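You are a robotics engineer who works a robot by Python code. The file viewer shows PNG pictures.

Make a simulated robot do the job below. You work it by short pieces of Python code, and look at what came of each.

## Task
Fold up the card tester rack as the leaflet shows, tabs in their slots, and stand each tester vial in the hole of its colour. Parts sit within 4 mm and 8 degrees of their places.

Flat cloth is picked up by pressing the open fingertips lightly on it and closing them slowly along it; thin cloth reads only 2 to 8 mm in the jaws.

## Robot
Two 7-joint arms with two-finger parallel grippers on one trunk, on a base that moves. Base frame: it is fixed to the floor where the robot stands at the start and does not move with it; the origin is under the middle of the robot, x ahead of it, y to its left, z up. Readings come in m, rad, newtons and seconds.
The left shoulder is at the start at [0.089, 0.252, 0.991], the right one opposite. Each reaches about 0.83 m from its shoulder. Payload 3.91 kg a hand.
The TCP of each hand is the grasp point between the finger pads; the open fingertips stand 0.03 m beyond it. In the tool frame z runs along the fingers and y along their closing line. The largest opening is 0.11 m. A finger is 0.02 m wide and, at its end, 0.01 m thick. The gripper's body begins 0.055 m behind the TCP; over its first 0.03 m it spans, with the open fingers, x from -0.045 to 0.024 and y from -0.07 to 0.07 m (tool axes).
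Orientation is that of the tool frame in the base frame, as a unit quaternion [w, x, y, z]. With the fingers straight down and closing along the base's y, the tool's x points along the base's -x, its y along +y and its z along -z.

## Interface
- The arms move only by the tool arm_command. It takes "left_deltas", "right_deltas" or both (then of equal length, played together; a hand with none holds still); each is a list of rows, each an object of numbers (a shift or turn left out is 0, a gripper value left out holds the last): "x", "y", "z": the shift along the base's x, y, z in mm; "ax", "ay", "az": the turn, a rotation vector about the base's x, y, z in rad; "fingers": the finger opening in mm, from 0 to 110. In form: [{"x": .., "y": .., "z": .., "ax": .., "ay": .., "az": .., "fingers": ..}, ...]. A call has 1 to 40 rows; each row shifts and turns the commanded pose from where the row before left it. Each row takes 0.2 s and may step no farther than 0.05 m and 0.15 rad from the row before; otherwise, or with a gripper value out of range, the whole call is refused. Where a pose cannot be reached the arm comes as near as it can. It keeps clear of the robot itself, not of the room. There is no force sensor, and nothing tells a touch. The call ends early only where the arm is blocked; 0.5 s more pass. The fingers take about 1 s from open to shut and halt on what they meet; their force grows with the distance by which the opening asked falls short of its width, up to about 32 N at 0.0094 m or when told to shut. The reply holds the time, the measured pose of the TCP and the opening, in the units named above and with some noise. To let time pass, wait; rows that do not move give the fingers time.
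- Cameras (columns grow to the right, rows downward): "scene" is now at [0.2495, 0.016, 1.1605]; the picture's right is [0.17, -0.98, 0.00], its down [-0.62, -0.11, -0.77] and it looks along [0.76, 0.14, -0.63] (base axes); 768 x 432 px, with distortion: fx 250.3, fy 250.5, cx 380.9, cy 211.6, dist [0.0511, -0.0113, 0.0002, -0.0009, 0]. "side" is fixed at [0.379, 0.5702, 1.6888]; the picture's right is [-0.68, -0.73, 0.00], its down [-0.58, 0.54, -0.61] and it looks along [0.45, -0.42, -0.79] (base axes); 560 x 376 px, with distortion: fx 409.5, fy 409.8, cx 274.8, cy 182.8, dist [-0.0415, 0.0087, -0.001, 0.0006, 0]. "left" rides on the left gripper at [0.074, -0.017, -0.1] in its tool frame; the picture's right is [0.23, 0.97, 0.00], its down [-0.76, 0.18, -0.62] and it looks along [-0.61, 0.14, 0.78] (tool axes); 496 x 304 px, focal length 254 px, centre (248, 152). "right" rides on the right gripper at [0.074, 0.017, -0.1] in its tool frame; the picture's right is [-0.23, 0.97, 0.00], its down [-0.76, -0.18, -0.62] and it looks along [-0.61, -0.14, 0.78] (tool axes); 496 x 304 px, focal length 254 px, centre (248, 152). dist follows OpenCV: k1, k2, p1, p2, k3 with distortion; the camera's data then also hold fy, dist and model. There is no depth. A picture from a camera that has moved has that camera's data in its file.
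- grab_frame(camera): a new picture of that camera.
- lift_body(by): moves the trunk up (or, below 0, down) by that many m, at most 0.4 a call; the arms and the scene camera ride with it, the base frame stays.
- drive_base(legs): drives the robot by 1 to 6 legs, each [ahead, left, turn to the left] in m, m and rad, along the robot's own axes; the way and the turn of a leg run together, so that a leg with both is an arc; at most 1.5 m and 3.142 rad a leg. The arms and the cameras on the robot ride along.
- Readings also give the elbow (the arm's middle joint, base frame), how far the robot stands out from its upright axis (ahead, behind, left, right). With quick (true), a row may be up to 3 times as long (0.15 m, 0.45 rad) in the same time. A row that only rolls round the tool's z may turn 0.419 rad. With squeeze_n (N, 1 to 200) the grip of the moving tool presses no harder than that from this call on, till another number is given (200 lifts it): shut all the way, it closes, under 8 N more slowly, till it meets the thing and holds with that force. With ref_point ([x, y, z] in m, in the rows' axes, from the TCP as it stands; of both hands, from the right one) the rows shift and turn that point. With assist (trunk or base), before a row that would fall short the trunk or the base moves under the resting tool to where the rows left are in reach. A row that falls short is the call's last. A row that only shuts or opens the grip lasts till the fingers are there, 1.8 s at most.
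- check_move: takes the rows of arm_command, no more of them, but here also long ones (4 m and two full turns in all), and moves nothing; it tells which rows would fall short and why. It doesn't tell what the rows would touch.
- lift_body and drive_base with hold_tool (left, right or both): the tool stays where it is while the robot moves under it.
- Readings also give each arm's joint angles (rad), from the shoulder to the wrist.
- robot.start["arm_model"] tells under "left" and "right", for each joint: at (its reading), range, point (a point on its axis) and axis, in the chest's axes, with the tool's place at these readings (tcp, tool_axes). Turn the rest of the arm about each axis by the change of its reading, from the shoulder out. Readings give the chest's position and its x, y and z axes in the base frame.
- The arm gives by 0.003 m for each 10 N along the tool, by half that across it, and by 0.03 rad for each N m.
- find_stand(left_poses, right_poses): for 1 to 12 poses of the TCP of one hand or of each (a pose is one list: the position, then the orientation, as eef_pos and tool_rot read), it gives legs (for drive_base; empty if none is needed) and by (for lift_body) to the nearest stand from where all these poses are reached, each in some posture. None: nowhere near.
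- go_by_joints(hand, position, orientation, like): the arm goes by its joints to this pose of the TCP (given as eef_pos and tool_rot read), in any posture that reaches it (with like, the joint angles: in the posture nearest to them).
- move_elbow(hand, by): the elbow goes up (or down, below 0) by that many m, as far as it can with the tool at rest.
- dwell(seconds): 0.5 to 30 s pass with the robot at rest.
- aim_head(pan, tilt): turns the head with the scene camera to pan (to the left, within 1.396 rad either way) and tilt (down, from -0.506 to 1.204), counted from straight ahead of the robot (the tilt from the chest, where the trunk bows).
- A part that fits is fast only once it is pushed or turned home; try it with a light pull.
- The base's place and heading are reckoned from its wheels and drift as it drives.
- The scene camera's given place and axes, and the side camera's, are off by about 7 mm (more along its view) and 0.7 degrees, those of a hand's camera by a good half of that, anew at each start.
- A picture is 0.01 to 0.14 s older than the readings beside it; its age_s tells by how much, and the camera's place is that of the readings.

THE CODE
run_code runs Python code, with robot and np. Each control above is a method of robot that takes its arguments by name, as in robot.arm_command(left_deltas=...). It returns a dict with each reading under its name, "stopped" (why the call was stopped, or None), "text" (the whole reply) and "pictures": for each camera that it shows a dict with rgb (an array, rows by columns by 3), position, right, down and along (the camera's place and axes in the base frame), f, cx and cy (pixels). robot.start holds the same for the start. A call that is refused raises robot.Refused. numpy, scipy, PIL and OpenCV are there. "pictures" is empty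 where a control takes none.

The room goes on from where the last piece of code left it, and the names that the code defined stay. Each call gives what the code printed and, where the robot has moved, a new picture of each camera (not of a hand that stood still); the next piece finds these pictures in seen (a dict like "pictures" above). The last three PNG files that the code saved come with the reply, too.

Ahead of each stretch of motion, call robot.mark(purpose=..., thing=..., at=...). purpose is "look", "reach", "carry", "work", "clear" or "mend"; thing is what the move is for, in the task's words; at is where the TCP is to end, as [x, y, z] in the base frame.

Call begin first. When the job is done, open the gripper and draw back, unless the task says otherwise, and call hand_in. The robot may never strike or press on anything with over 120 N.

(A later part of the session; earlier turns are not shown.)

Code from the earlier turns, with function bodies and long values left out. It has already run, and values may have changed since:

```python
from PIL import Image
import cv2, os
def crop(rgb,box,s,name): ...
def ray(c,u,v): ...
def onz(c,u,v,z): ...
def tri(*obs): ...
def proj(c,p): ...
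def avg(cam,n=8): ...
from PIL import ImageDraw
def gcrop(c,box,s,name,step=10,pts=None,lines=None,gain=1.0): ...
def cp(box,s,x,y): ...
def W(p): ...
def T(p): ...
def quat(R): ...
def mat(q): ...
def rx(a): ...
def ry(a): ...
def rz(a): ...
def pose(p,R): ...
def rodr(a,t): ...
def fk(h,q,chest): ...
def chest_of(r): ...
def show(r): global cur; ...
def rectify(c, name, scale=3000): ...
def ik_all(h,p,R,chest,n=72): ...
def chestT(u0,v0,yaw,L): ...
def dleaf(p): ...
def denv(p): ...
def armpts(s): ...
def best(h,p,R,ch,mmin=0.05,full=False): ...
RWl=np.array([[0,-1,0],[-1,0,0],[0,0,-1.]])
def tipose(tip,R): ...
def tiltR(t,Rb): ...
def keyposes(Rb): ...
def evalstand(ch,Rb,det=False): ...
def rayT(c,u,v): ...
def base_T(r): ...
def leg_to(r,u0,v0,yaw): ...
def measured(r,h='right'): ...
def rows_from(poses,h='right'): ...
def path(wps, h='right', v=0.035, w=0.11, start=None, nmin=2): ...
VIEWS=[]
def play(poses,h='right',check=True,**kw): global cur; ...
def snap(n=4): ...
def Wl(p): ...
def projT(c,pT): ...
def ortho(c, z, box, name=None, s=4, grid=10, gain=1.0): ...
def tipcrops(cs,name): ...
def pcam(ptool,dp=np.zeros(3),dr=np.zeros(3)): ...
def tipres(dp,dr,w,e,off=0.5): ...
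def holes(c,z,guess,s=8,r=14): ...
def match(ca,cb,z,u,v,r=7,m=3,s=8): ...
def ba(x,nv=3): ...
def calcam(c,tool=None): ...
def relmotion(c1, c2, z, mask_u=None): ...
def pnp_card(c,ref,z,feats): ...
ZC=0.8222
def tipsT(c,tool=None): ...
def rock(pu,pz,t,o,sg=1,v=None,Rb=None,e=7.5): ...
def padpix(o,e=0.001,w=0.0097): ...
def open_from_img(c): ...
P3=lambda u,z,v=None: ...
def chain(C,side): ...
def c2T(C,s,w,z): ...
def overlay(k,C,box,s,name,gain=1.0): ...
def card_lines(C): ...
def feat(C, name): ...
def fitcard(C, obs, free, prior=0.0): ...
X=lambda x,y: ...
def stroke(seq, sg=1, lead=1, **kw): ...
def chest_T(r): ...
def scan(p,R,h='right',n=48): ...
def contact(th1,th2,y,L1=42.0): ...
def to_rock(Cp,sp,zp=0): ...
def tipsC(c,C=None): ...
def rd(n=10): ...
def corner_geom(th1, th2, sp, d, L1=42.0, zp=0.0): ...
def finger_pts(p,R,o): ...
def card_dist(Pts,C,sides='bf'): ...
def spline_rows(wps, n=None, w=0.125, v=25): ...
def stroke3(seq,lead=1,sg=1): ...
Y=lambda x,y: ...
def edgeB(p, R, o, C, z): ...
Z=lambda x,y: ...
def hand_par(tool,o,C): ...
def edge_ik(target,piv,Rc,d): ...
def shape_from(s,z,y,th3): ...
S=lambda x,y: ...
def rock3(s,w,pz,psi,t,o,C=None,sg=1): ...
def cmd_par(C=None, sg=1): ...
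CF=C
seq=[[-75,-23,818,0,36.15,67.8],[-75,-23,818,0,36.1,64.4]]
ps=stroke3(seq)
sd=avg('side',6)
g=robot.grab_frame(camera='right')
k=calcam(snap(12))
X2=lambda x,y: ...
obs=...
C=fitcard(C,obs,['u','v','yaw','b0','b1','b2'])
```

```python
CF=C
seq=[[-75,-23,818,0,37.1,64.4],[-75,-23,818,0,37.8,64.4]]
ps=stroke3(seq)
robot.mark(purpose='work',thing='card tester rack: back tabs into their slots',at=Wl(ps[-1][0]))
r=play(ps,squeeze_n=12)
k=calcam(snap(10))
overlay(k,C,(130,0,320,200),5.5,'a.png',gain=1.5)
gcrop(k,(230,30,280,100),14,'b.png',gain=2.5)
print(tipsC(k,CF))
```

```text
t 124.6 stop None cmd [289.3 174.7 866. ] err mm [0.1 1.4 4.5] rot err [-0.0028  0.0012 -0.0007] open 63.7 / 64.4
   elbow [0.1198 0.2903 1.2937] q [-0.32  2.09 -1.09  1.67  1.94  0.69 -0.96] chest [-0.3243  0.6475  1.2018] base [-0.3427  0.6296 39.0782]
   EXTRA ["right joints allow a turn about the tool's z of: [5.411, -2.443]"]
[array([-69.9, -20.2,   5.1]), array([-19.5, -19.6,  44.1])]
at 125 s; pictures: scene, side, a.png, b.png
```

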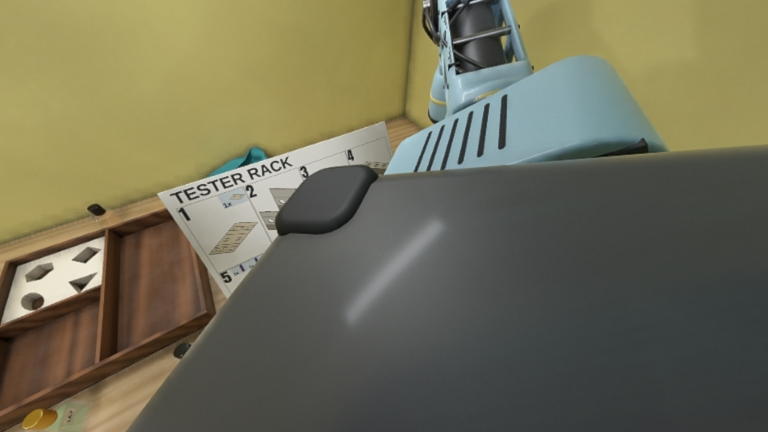

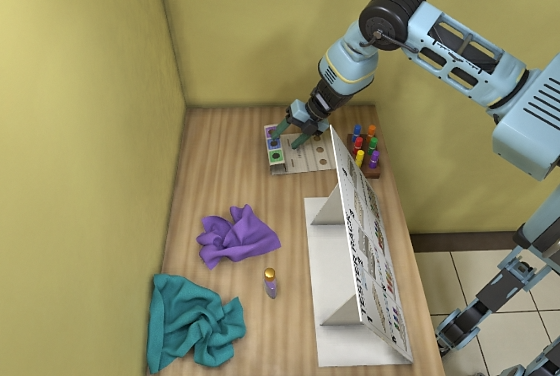

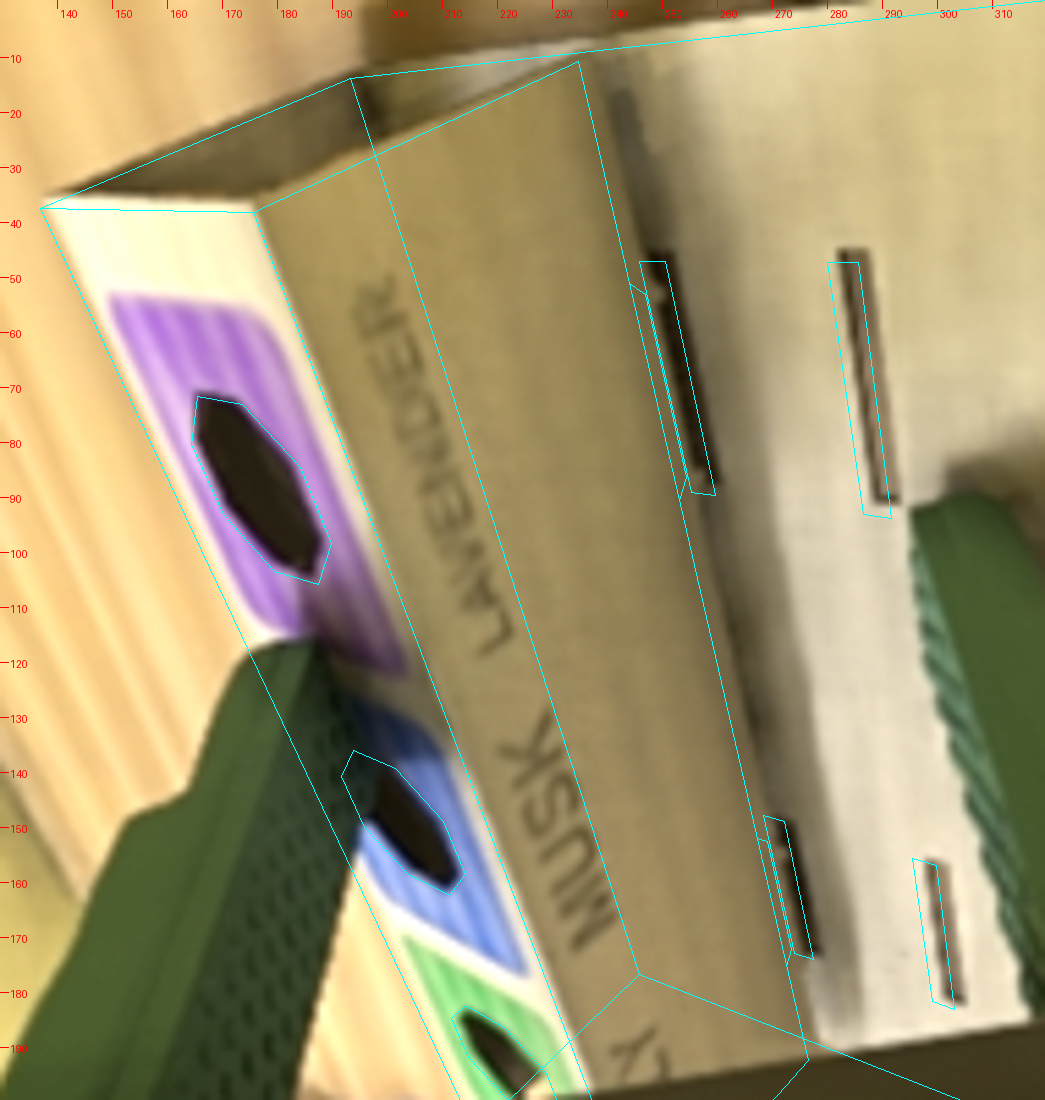

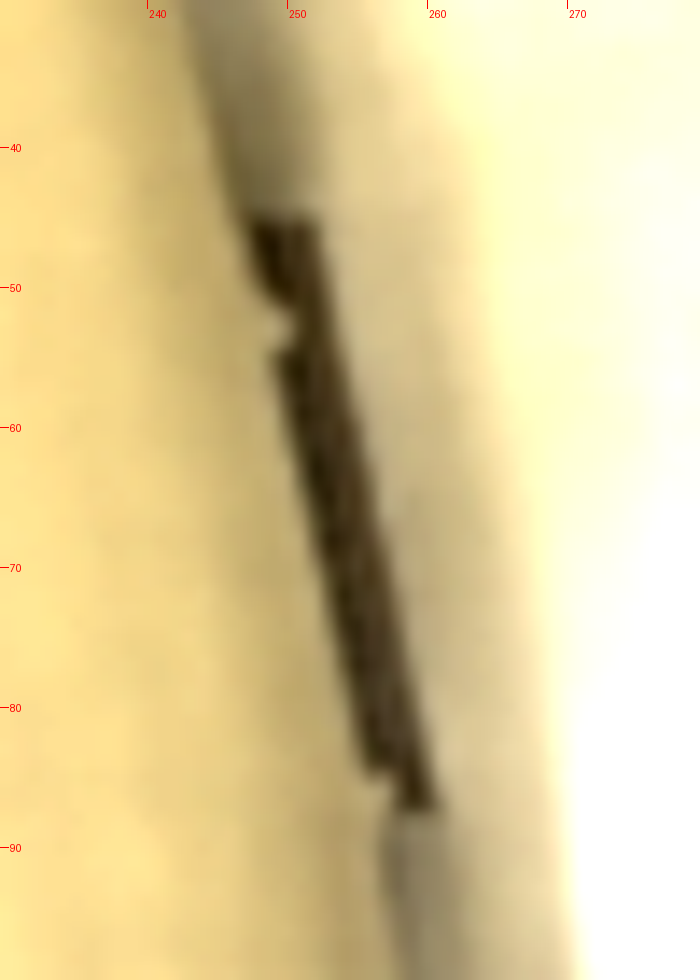

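```python
obs=[(k,('b','slot',-53.7),X2(661,250)),(k,('b','slot',-25.7),X2(707,484)),(k,('f','slot',-53.7),X2(852,249)),(k,('f','slot',-25.7),X2(887,503)),(k,('f','slot',25.7),X2(937,859)),(k,('f','slot',53.7),X2(957,1003)),
(k,('b',1,-74.7),X2(44,192)),(k,('b',2,-74.7),X2(257,200)),(k,('b',3,-74.7),X2(590,49)),(k,('b','hole',-45.8),X2(258,484)),(k,('b','hole',0),X2(410,826))]
C=fitcard(C,obs,['u','v','yaw','b0','b1','b2'])
print(chain(C,'b')[0], tipsC(k,C))
print('camera in card',(T(k['position'])*1000-np.array([C['u'],C['v'],ZC*1000]))@rz(C['yaw']))
k=calcam(snap(24))
def rect(k,C,sr,wr,z,name,s=25,gain=2.0):
    ss,ww=np.meshgrid(sr[0]-(np.arange(int((sr[0]-sr[1])*s))+.5)/s,wr[0]+(np.arange(int((wr[1]-wr[0])*s))+.5)/s)
    uv=projT(k,c2T(C,ss,ww,z).reshape(-1,3)).reshape(*ss.shape,2).astype(np.float32)
    a=np.clip(cv2.remap(k['rgb'],uv[...,0],uv[...,1],cv2.INTER_CUBIC)*gain,0,255).astype(np.uint8)
    im=Image.fromarray(a);d=ImageDraw.Draw(im)
    for x in range(int(sr[1]),int(sr[0])+1,2):
        d.line([((sr[0]-x)*s,0),((sr[0]-x)*s,10)],fill=(255,0,0)); d.text(((sr[0]-x)*s+2,10),str(x),fill=(255,0,0))
    for y in range(int(wr[0]),int(wr[1])+1,5):
        d.line([(0,(y-wr[0])*s),(10,(y-wr[0])*s)],fill=(255,0,0)); d.text((12,(y-wr[0])*s-5),str(y),fill=(255,0,0))
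    im.save(name); return a
rect(k,C,(-26,-70),(-80,-20),0,'a.png',s=17)
sd=avg('side',30)
gcrop(sd,(260,150,300,180),25,'c.png',gain=1.3)
```

```text
fit {'u': np.float64(348.7), 'v': np.float64(200.7), 'yaw': np.float64(5.8), 'b0': np.float64(86.8), 'b1': np.float64(87.8), 'b2': np.float64(90.7)} res [-0.2 -0.2  0.7  0.3  0.2 -0.3  0.1  0.5 -0.4 -0.3 -0.5 -0.   0.1  0.8 -0.6 -0.2 -0.  -0.4  1.1  0.3 -0.2 -0.5]
[[  0.       0.    ]
 [  2.3757  41.9328]
 [-36.9486  45.6534]
 [-40.299    4.5899]] [array([-68.4, -18.7,   5.1]), array([-18. , -18.4,  44.1])]
camera in card [-142.8741  -97.3525  119.6908]
at 125 s; pictures: a.png, c.png
```

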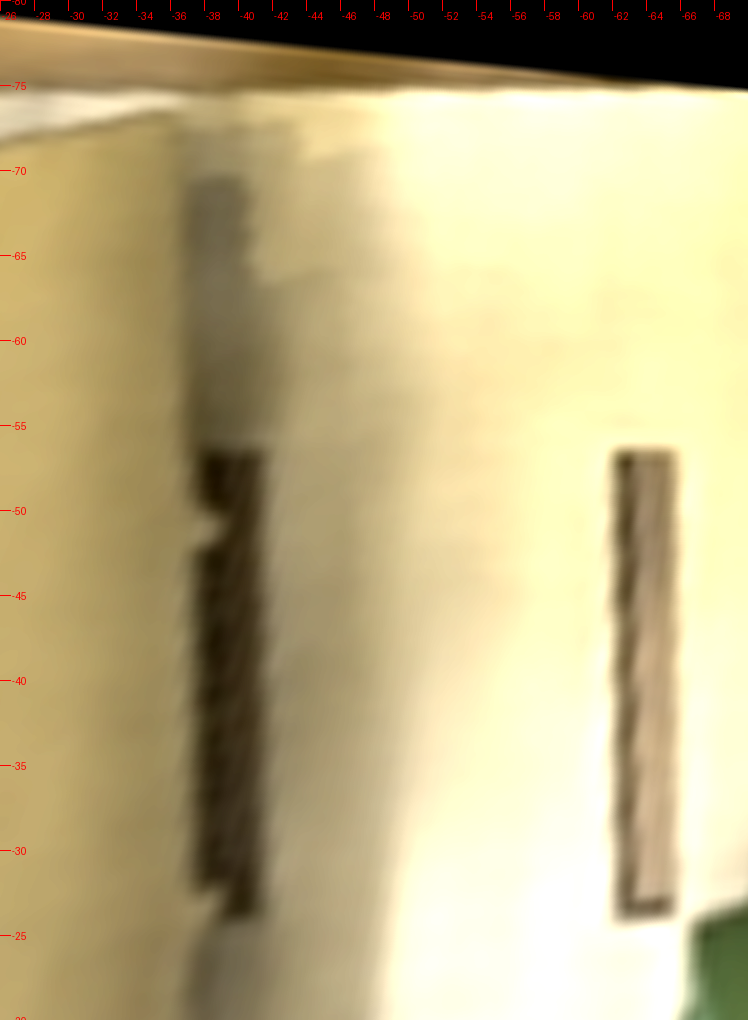

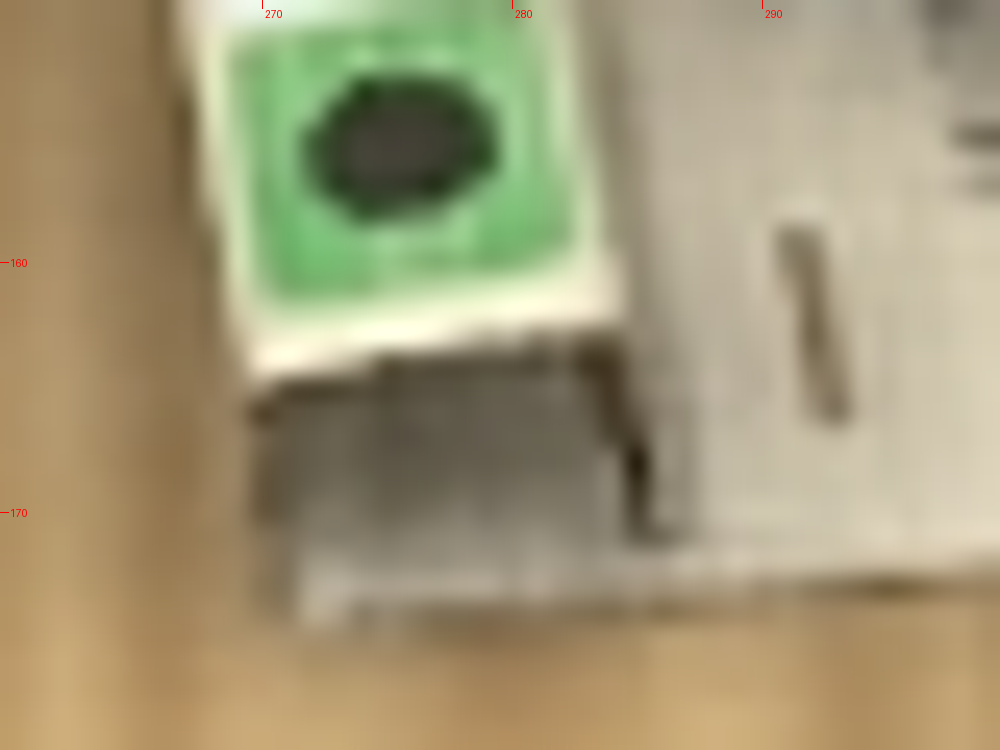

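```python
rect(k,C,(-28,-50),(-62,70),0,'a.png',s=9,gain=2.2)
a=np.array(Image.open('a.png')); Image.fromarray(np.ascontiguousarray(np.transpose(a,(1,0,2)))).save('a.png')
rect(k,C,(-30,-48),(18,62),0,'b.png',s=22,gain=2.2)
kb=calcam(VIEWS[-3]); 
rect(kb,CF,(-30,-48),(18,62),0,'c.png',s=22,gain=2.2)
```

```text
at 125 s; pictures: a.png, b.png, c.png
```

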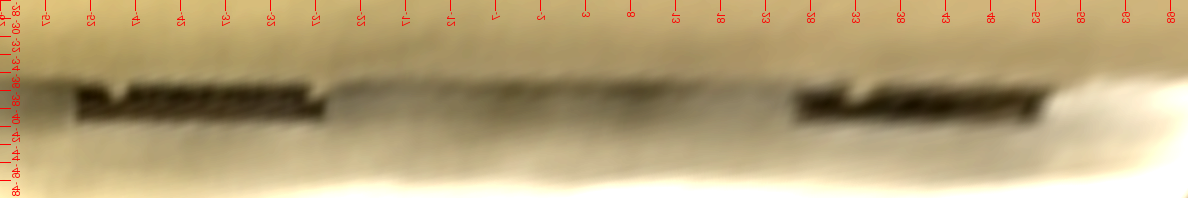

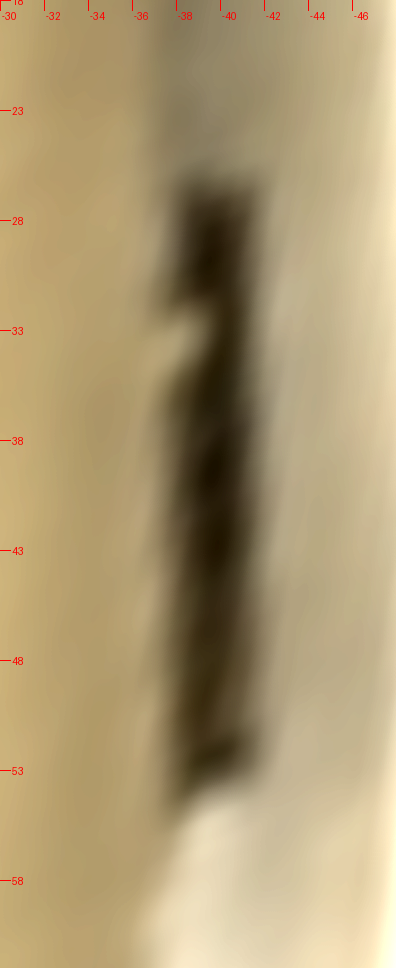

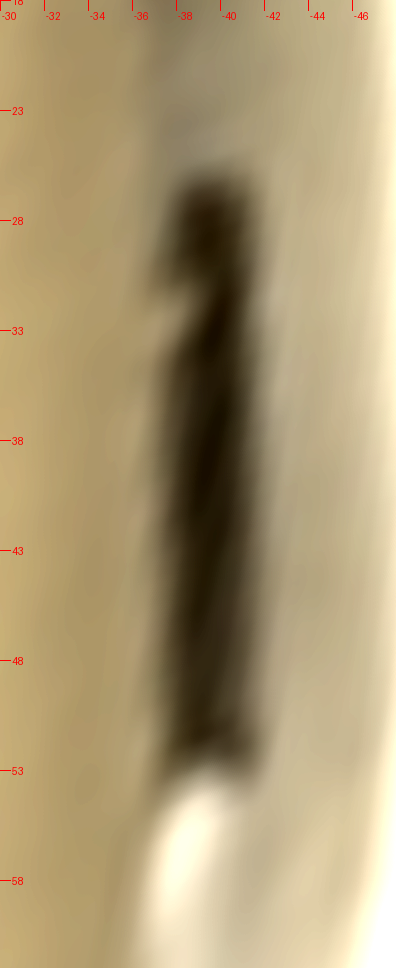

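```python
CF=C
seq=[[-75,-23,818,0,37.7,61.3],[-75,-23,818,0,37.2,58.2],[-75,-23,818,0,36.3,58.2]]
ps=stroke3(seq)
robot.mark(purpose='work',thing='card tester rack: back tabs into their slots',at=Wl(ps[-1][0]))
r=play(ps,squeeze_n=20)
k=calcam(snap(12))
C=dict(CF);C['b']=[90,91,90]
overlay(k,C,(130,0,320,200),5.5,'a.png',gain=1.5)
gcrop(k,(220,0,320,200),6,'b.png',gain=2.2)
sd=avg('side',20)
gcrop(sd,(255,120,315,180),16,'c.png',gain=1.3)
print(tipsC(k,CF))
```

```text
t 125.9 stop None cmd [288.  174.5 863.8] err mm [1.  1.6 6.2] rot err [-0.0047 -0.0269  0.0018] open 56.2 / 58.2
   elbow [0.1201 0.2972 1.2978] q [-0.33  2.09 -1.08  1.68  1.94  0.7  -0.95] chest [-0.323   0.6473  1.2002] base [-0.3427  0.6296 39.0782]
   EXTRA ["right joints allow a turn about the tool's z of: [5.411, -2.443]"]
[array([-65.7, -18.8,   6.9]), array([-21.3, -18.2,  41.3])]
at 126 s; pictures: scene, right, side, a.png, b.png, c.png
```

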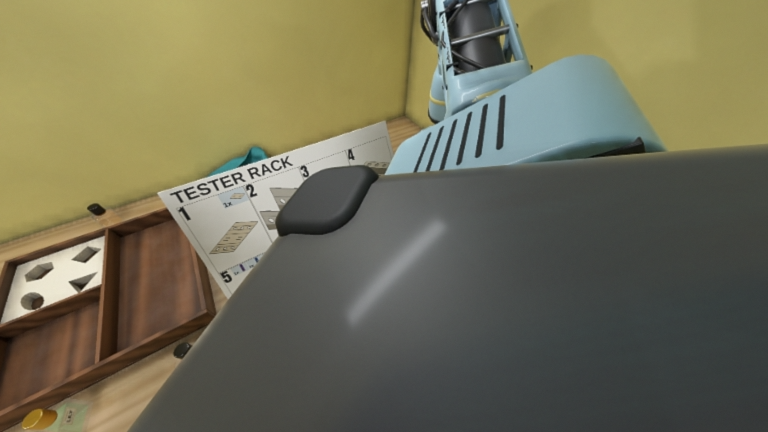

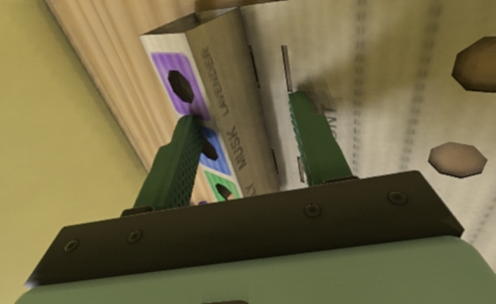

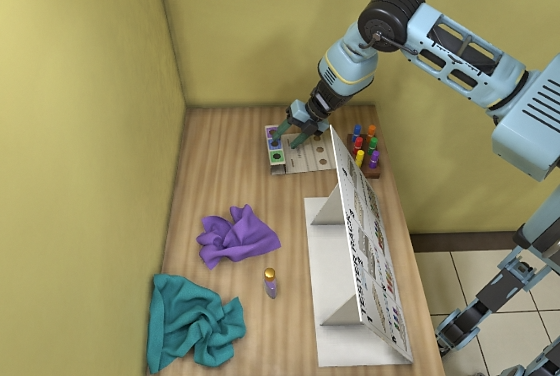

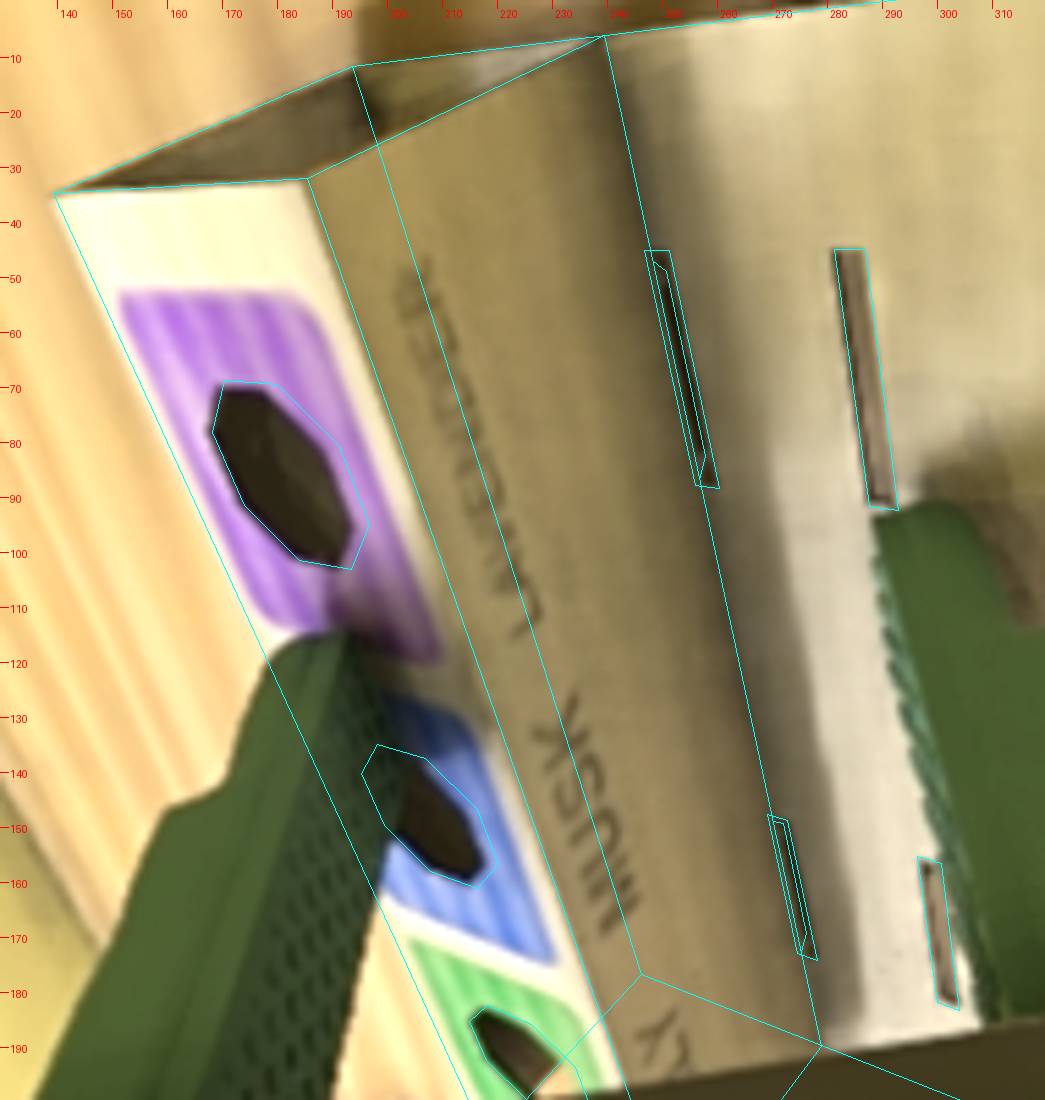

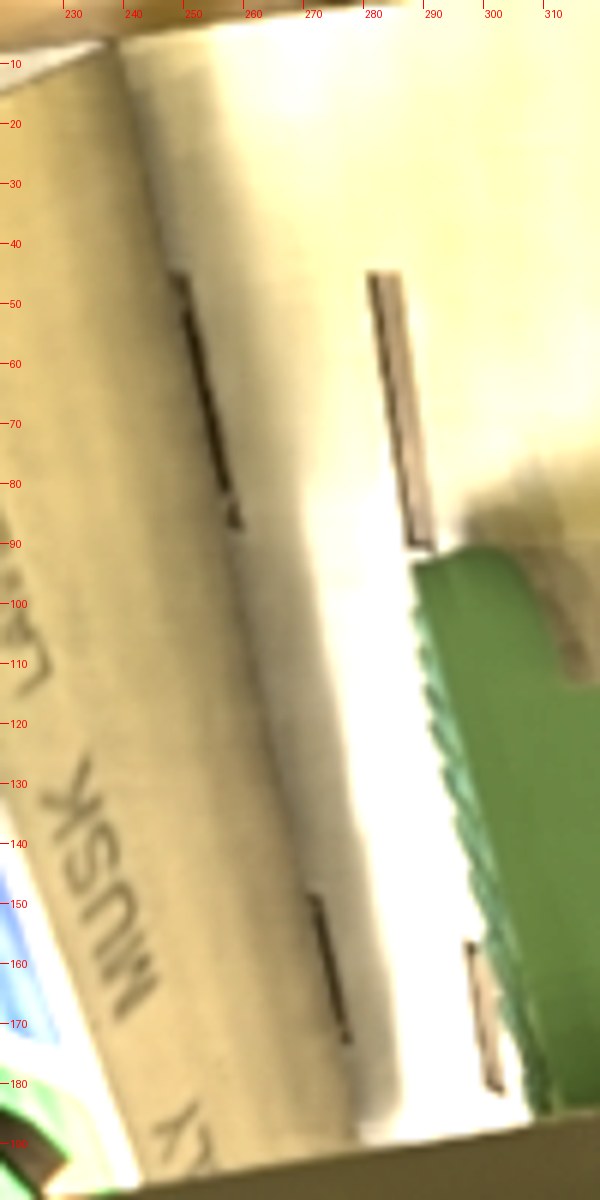

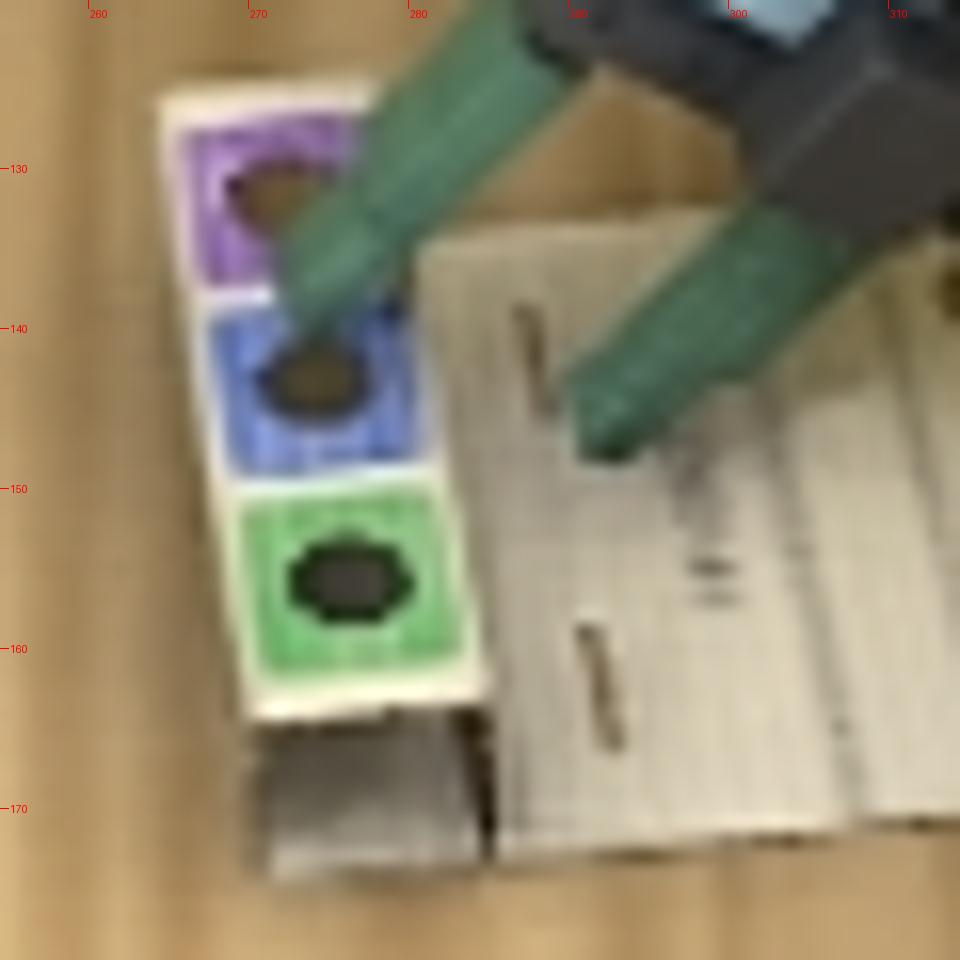

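```python
import linecache
CARD=dict(CF); CARD['b']=[90,91,90]
ks=sorted([x for x in linecache.cache if x.startswith('code')],key=lambda x:int(x[4:]))
print(ks)
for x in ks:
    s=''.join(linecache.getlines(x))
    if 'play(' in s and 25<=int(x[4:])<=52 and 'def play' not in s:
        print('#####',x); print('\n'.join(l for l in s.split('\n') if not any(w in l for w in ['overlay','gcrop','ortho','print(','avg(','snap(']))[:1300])
```

```text
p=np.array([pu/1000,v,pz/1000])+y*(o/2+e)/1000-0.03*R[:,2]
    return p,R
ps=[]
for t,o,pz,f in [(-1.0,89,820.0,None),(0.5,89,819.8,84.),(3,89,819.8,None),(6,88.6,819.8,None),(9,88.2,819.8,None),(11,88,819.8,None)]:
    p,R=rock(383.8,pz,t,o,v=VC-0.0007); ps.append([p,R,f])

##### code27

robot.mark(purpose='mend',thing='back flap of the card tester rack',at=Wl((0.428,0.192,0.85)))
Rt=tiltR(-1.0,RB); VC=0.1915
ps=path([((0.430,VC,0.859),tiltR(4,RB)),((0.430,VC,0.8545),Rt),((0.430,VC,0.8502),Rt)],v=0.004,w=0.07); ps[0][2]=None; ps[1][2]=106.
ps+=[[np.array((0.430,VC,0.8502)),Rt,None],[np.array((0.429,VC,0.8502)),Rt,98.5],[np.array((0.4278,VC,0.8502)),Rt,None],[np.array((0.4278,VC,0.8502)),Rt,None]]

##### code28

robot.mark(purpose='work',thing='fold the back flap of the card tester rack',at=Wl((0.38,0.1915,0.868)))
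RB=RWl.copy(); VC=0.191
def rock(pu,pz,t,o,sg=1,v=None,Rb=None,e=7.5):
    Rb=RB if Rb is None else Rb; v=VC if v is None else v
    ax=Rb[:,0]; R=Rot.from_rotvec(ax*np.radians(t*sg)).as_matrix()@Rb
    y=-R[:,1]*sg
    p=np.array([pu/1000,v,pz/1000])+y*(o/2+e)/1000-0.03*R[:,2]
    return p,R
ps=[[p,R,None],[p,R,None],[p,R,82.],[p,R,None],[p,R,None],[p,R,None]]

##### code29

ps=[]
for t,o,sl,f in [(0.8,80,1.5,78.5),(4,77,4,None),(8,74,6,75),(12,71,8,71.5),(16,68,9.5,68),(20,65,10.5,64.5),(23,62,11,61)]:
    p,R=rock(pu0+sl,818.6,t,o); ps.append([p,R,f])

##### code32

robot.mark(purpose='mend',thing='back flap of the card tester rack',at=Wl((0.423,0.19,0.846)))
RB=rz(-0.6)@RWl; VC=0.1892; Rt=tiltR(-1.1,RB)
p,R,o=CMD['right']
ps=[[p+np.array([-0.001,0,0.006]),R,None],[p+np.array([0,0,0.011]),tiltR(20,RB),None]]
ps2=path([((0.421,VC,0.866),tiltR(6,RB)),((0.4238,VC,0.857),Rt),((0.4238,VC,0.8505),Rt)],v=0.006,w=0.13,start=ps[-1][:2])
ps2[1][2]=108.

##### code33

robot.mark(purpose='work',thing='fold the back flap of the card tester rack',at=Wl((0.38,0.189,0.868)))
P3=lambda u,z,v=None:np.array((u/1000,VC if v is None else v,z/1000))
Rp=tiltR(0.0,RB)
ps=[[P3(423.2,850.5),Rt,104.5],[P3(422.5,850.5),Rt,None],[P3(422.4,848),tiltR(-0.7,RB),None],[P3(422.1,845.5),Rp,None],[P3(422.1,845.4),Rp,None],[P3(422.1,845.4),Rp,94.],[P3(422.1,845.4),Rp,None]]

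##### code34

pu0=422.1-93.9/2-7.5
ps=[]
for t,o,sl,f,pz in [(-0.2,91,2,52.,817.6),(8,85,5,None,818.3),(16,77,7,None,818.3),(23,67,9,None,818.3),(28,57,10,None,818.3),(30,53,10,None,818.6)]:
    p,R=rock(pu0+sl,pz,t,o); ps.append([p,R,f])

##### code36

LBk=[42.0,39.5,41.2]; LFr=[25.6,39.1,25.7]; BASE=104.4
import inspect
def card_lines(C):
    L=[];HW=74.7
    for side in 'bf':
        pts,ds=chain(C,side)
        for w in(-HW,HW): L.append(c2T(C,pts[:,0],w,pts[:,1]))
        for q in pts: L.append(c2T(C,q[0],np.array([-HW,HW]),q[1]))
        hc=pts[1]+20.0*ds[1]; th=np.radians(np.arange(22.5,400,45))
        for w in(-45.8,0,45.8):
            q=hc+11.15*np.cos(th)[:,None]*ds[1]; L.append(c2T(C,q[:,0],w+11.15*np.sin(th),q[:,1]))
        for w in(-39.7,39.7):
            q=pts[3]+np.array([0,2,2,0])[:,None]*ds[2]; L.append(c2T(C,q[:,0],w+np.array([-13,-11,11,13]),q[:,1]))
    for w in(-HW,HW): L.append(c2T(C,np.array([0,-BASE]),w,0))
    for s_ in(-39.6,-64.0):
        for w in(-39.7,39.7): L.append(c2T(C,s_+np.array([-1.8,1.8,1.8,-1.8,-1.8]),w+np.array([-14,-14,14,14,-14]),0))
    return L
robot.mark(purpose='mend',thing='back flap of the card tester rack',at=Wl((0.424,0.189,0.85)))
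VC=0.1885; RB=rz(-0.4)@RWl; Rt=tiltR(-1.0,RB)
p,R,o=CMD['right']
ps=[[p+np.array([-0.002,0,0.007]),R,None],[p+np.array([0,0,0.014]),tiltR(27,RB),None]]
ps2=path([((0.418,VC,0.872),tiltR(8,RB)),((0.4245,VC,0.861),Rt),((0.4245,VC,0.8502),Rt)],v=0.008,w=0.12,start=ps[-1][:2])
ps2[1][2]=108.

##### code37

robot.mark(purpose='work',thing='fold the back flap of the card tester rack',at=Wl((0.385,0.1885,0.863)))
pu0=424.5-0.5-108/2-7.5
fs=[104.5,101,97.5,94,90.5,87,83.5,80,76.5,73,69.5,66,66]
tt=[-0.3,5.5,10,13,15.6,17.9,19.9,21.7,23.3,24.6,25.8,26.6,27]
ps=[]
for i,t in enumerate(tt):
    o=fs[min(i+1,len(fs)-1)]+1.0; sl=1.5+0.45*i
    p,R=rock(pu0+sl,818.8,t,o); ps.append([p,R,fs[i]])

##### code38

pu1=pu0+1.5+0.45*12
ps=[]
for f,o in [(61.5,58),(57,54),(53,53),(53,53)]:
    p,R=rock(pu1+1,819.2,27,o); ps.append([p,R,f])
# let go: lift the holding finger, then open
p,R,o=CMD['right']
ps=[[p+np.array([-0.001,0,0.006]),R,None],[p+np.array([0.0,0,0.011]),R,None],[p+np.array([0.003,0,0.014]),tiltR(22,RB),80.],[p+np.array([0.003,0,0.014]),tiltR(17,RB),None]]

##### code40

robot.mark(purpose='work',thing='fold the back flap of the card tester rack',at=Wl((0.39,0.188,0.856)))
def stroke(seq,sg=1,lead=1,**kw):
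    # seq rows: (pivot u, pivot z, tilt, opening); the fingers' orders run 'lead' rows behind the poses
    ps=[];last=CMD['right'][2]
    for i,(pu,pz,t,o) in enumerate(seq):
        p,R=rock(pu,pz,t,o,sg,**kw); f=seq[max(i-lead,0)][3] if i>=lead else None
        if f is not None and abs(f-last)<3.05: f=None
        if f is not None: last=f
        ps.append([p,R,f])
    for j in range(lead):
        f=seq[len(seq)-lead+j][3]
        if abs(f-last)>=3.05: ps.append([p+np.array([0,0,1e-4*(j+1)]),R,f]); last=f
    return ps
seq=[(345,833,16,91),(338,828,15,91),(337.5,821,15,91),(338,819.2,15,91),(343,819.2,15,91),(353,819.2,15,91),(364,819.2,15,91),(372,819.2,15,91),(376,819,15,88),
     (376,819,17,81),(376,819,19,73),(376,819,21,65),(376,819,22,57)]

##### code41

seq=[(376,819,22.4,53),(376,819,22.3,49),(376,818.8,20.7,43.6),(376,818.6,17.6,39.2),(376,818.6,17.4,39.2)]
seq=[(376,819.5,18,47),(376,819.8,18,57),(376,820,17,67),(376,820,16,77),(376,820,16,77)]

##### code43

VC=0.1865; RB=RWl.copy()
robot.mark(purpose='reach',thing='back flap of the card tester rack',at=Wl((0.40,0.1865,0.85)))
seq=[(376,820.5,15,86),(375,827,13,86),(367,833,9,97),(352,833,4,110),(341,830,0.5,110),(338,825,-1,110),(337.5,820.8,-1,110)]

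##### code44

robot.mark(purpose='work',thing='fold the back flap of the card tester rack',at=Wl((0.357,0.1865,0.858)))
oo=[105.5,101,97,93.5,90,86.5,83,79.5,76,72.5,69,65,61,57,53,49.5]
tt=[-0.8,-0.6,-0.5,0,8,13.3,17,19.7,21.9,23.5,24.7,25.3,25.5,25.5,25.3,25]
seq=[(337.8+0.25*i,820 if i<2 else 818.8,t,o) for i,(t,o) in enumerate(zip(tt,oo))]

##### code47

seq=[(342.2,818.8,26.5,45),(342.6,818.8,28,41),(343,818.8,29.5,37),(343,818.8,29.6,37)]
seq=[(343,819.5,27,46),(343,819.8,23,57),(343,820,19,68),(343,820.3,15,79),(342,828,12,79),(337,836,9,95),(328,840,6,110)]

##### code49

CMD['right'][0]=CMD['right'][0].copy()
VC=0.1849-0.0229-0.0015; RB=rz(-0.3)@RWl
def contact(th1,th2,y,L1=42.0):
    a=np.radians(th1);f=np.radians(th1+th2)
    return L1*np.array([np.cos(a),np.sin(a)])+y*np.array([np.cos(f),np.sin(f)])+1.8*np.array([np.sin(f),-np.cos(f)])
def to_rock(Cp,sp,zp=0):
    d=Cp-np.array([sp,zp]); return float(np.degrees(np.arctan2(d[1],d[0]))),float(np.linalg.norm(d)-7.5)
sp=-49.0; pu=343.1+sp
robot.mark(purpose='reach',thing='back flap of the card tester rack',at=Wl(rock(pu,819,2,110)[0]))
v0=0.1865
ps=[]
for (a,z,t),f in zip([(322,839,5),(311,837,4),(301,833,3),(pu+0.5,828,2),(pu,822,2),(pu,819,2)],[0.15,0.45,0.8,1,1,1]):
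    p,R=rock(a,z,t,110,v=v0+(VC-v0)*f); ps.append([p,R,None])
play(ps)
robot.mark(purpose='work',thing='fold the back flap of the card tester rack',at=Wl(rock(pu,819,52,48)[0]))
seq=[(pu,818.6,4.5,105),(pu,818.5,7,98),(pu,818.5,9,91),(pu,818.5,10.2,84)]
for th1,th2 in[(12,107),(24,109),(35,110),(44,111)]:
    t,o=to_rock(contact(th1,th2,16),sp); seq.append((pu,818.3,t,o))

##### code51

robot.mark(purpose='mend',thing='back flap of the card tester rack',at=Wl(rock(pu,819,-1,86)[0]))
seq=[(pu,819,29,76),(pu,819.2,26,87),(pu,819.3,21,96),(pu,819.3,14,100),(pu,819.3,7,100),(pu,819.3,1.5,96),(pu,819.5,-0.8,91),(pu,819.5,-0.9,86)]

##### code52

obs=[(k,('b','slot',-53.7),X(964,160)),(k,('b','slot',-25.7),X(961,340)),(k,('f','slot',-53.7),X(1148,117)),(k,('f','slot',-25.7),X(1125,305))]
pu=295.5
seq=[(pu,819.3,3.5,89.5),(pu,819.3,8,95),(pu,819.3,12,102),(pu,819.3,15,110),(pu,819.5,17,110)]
at 126 s; pictures: none, as the robot has not moved
```

```python
x0=cmd_par(); print(np.round(x0,1))
def straddle(s,w,z,t,o,C=None):
    # pose from the midpoint of the fingertips (card coords, mm)
    C=CARD if C is None else C
    R=rz(C['yaw'])@tiltR(t,RWl); return c2T(C,s,w,z)-0.03*R[:,2],R
wps=[x0,(x0[0],x0[1],827,0,37,58.2),(-71,-20,836,0,32,66),(-64,-15,843,0,21,68),(-60.5,-10,841,0,10,66),(-60,-6,835,0,2,64),(-59.7,-5,832.5,0,0,64)]
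seq=[list(x) for x in spline_rows(wps,v=14,w=0.12)]
for x in seq:
    p,R=rock3(*x); A,B=finger_pts(p,R,x[5]); print(np.round(x,1),round(card_dist(A,CARD),1),round(card_dist(B,CARD),1))
ps=stroke3(seq); print([None if x[2] is None else round(x[2],1) for x in ps])
robot.mark(purpose='reach',thing='card tester rack: back tube, as a handle for folding the front flap',at=Wl(ps[-1][0]))
r=play(ps,squeeze_n=20)
k=calcam(snap(10))
overlay(k,CARD,(90,0,496,210),3.7,'a.png',gain=1.3)
sd=avg('side',20)
gcrop(sd,(255,120,315,180),16,'c.png',gain=1.3)
print(tipsC(k,CARD))
```

```text
[-74.8 -20.  818.   -0.3  36.3  58.2]
[-74.8 -20.  823.4  -0.1  36.9  58.2] 29.0 0.0
[-73.8 -20.  831.2   0.   35.8  60.8] 27.8 6.4
[-69.8 -19.7 837.6   0.   30.4  66.6] 23.4 10.1
[-65.6 -16.6 842.3   0.   24.   67.8] 18.6 8.4
[-62.6 -13.5 842.8   0.   17.7  67.7] 15.4 8.2
[-60.7 -10.7 841.4   0.   11.5  66.3] 13.3 9.0
[-60.2  -7.5 837.8   0.    4.9  64.6] 12.8 9.0
[-59.9  -5.5 834.    0.    1.   64. ] 12.5 10.2
[-59.7  -5.  832.5   0.    0.   64. ] 11.8 10.9
[None, None, None, 66.6, None, None, None, None, None]
t 128.1 stop None cmd [329.1 193.7 862.5] err mm [-0.4  2.   1. ] rot err [-0.0003 -0.0045 -0.0008] open 66.3 / 66.6
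   elbow [0.175  0.3928 1.2305] q [-0.93  2.32 -0.89  1.18  0.93  0.88  0.46] chest [-0.3219  0.6473  1.2002] base [-0.3427  0.6296 39.0782]
   EXTRA ["right joints allow a turn about the tool's z of: [2.618, -4.363]"]
[array([-53.4,  -3. ,  11.2]), array([12.9, -3. , 11.4])]
at 128 s; pictures: scene, right, side, a.png, c.png
```

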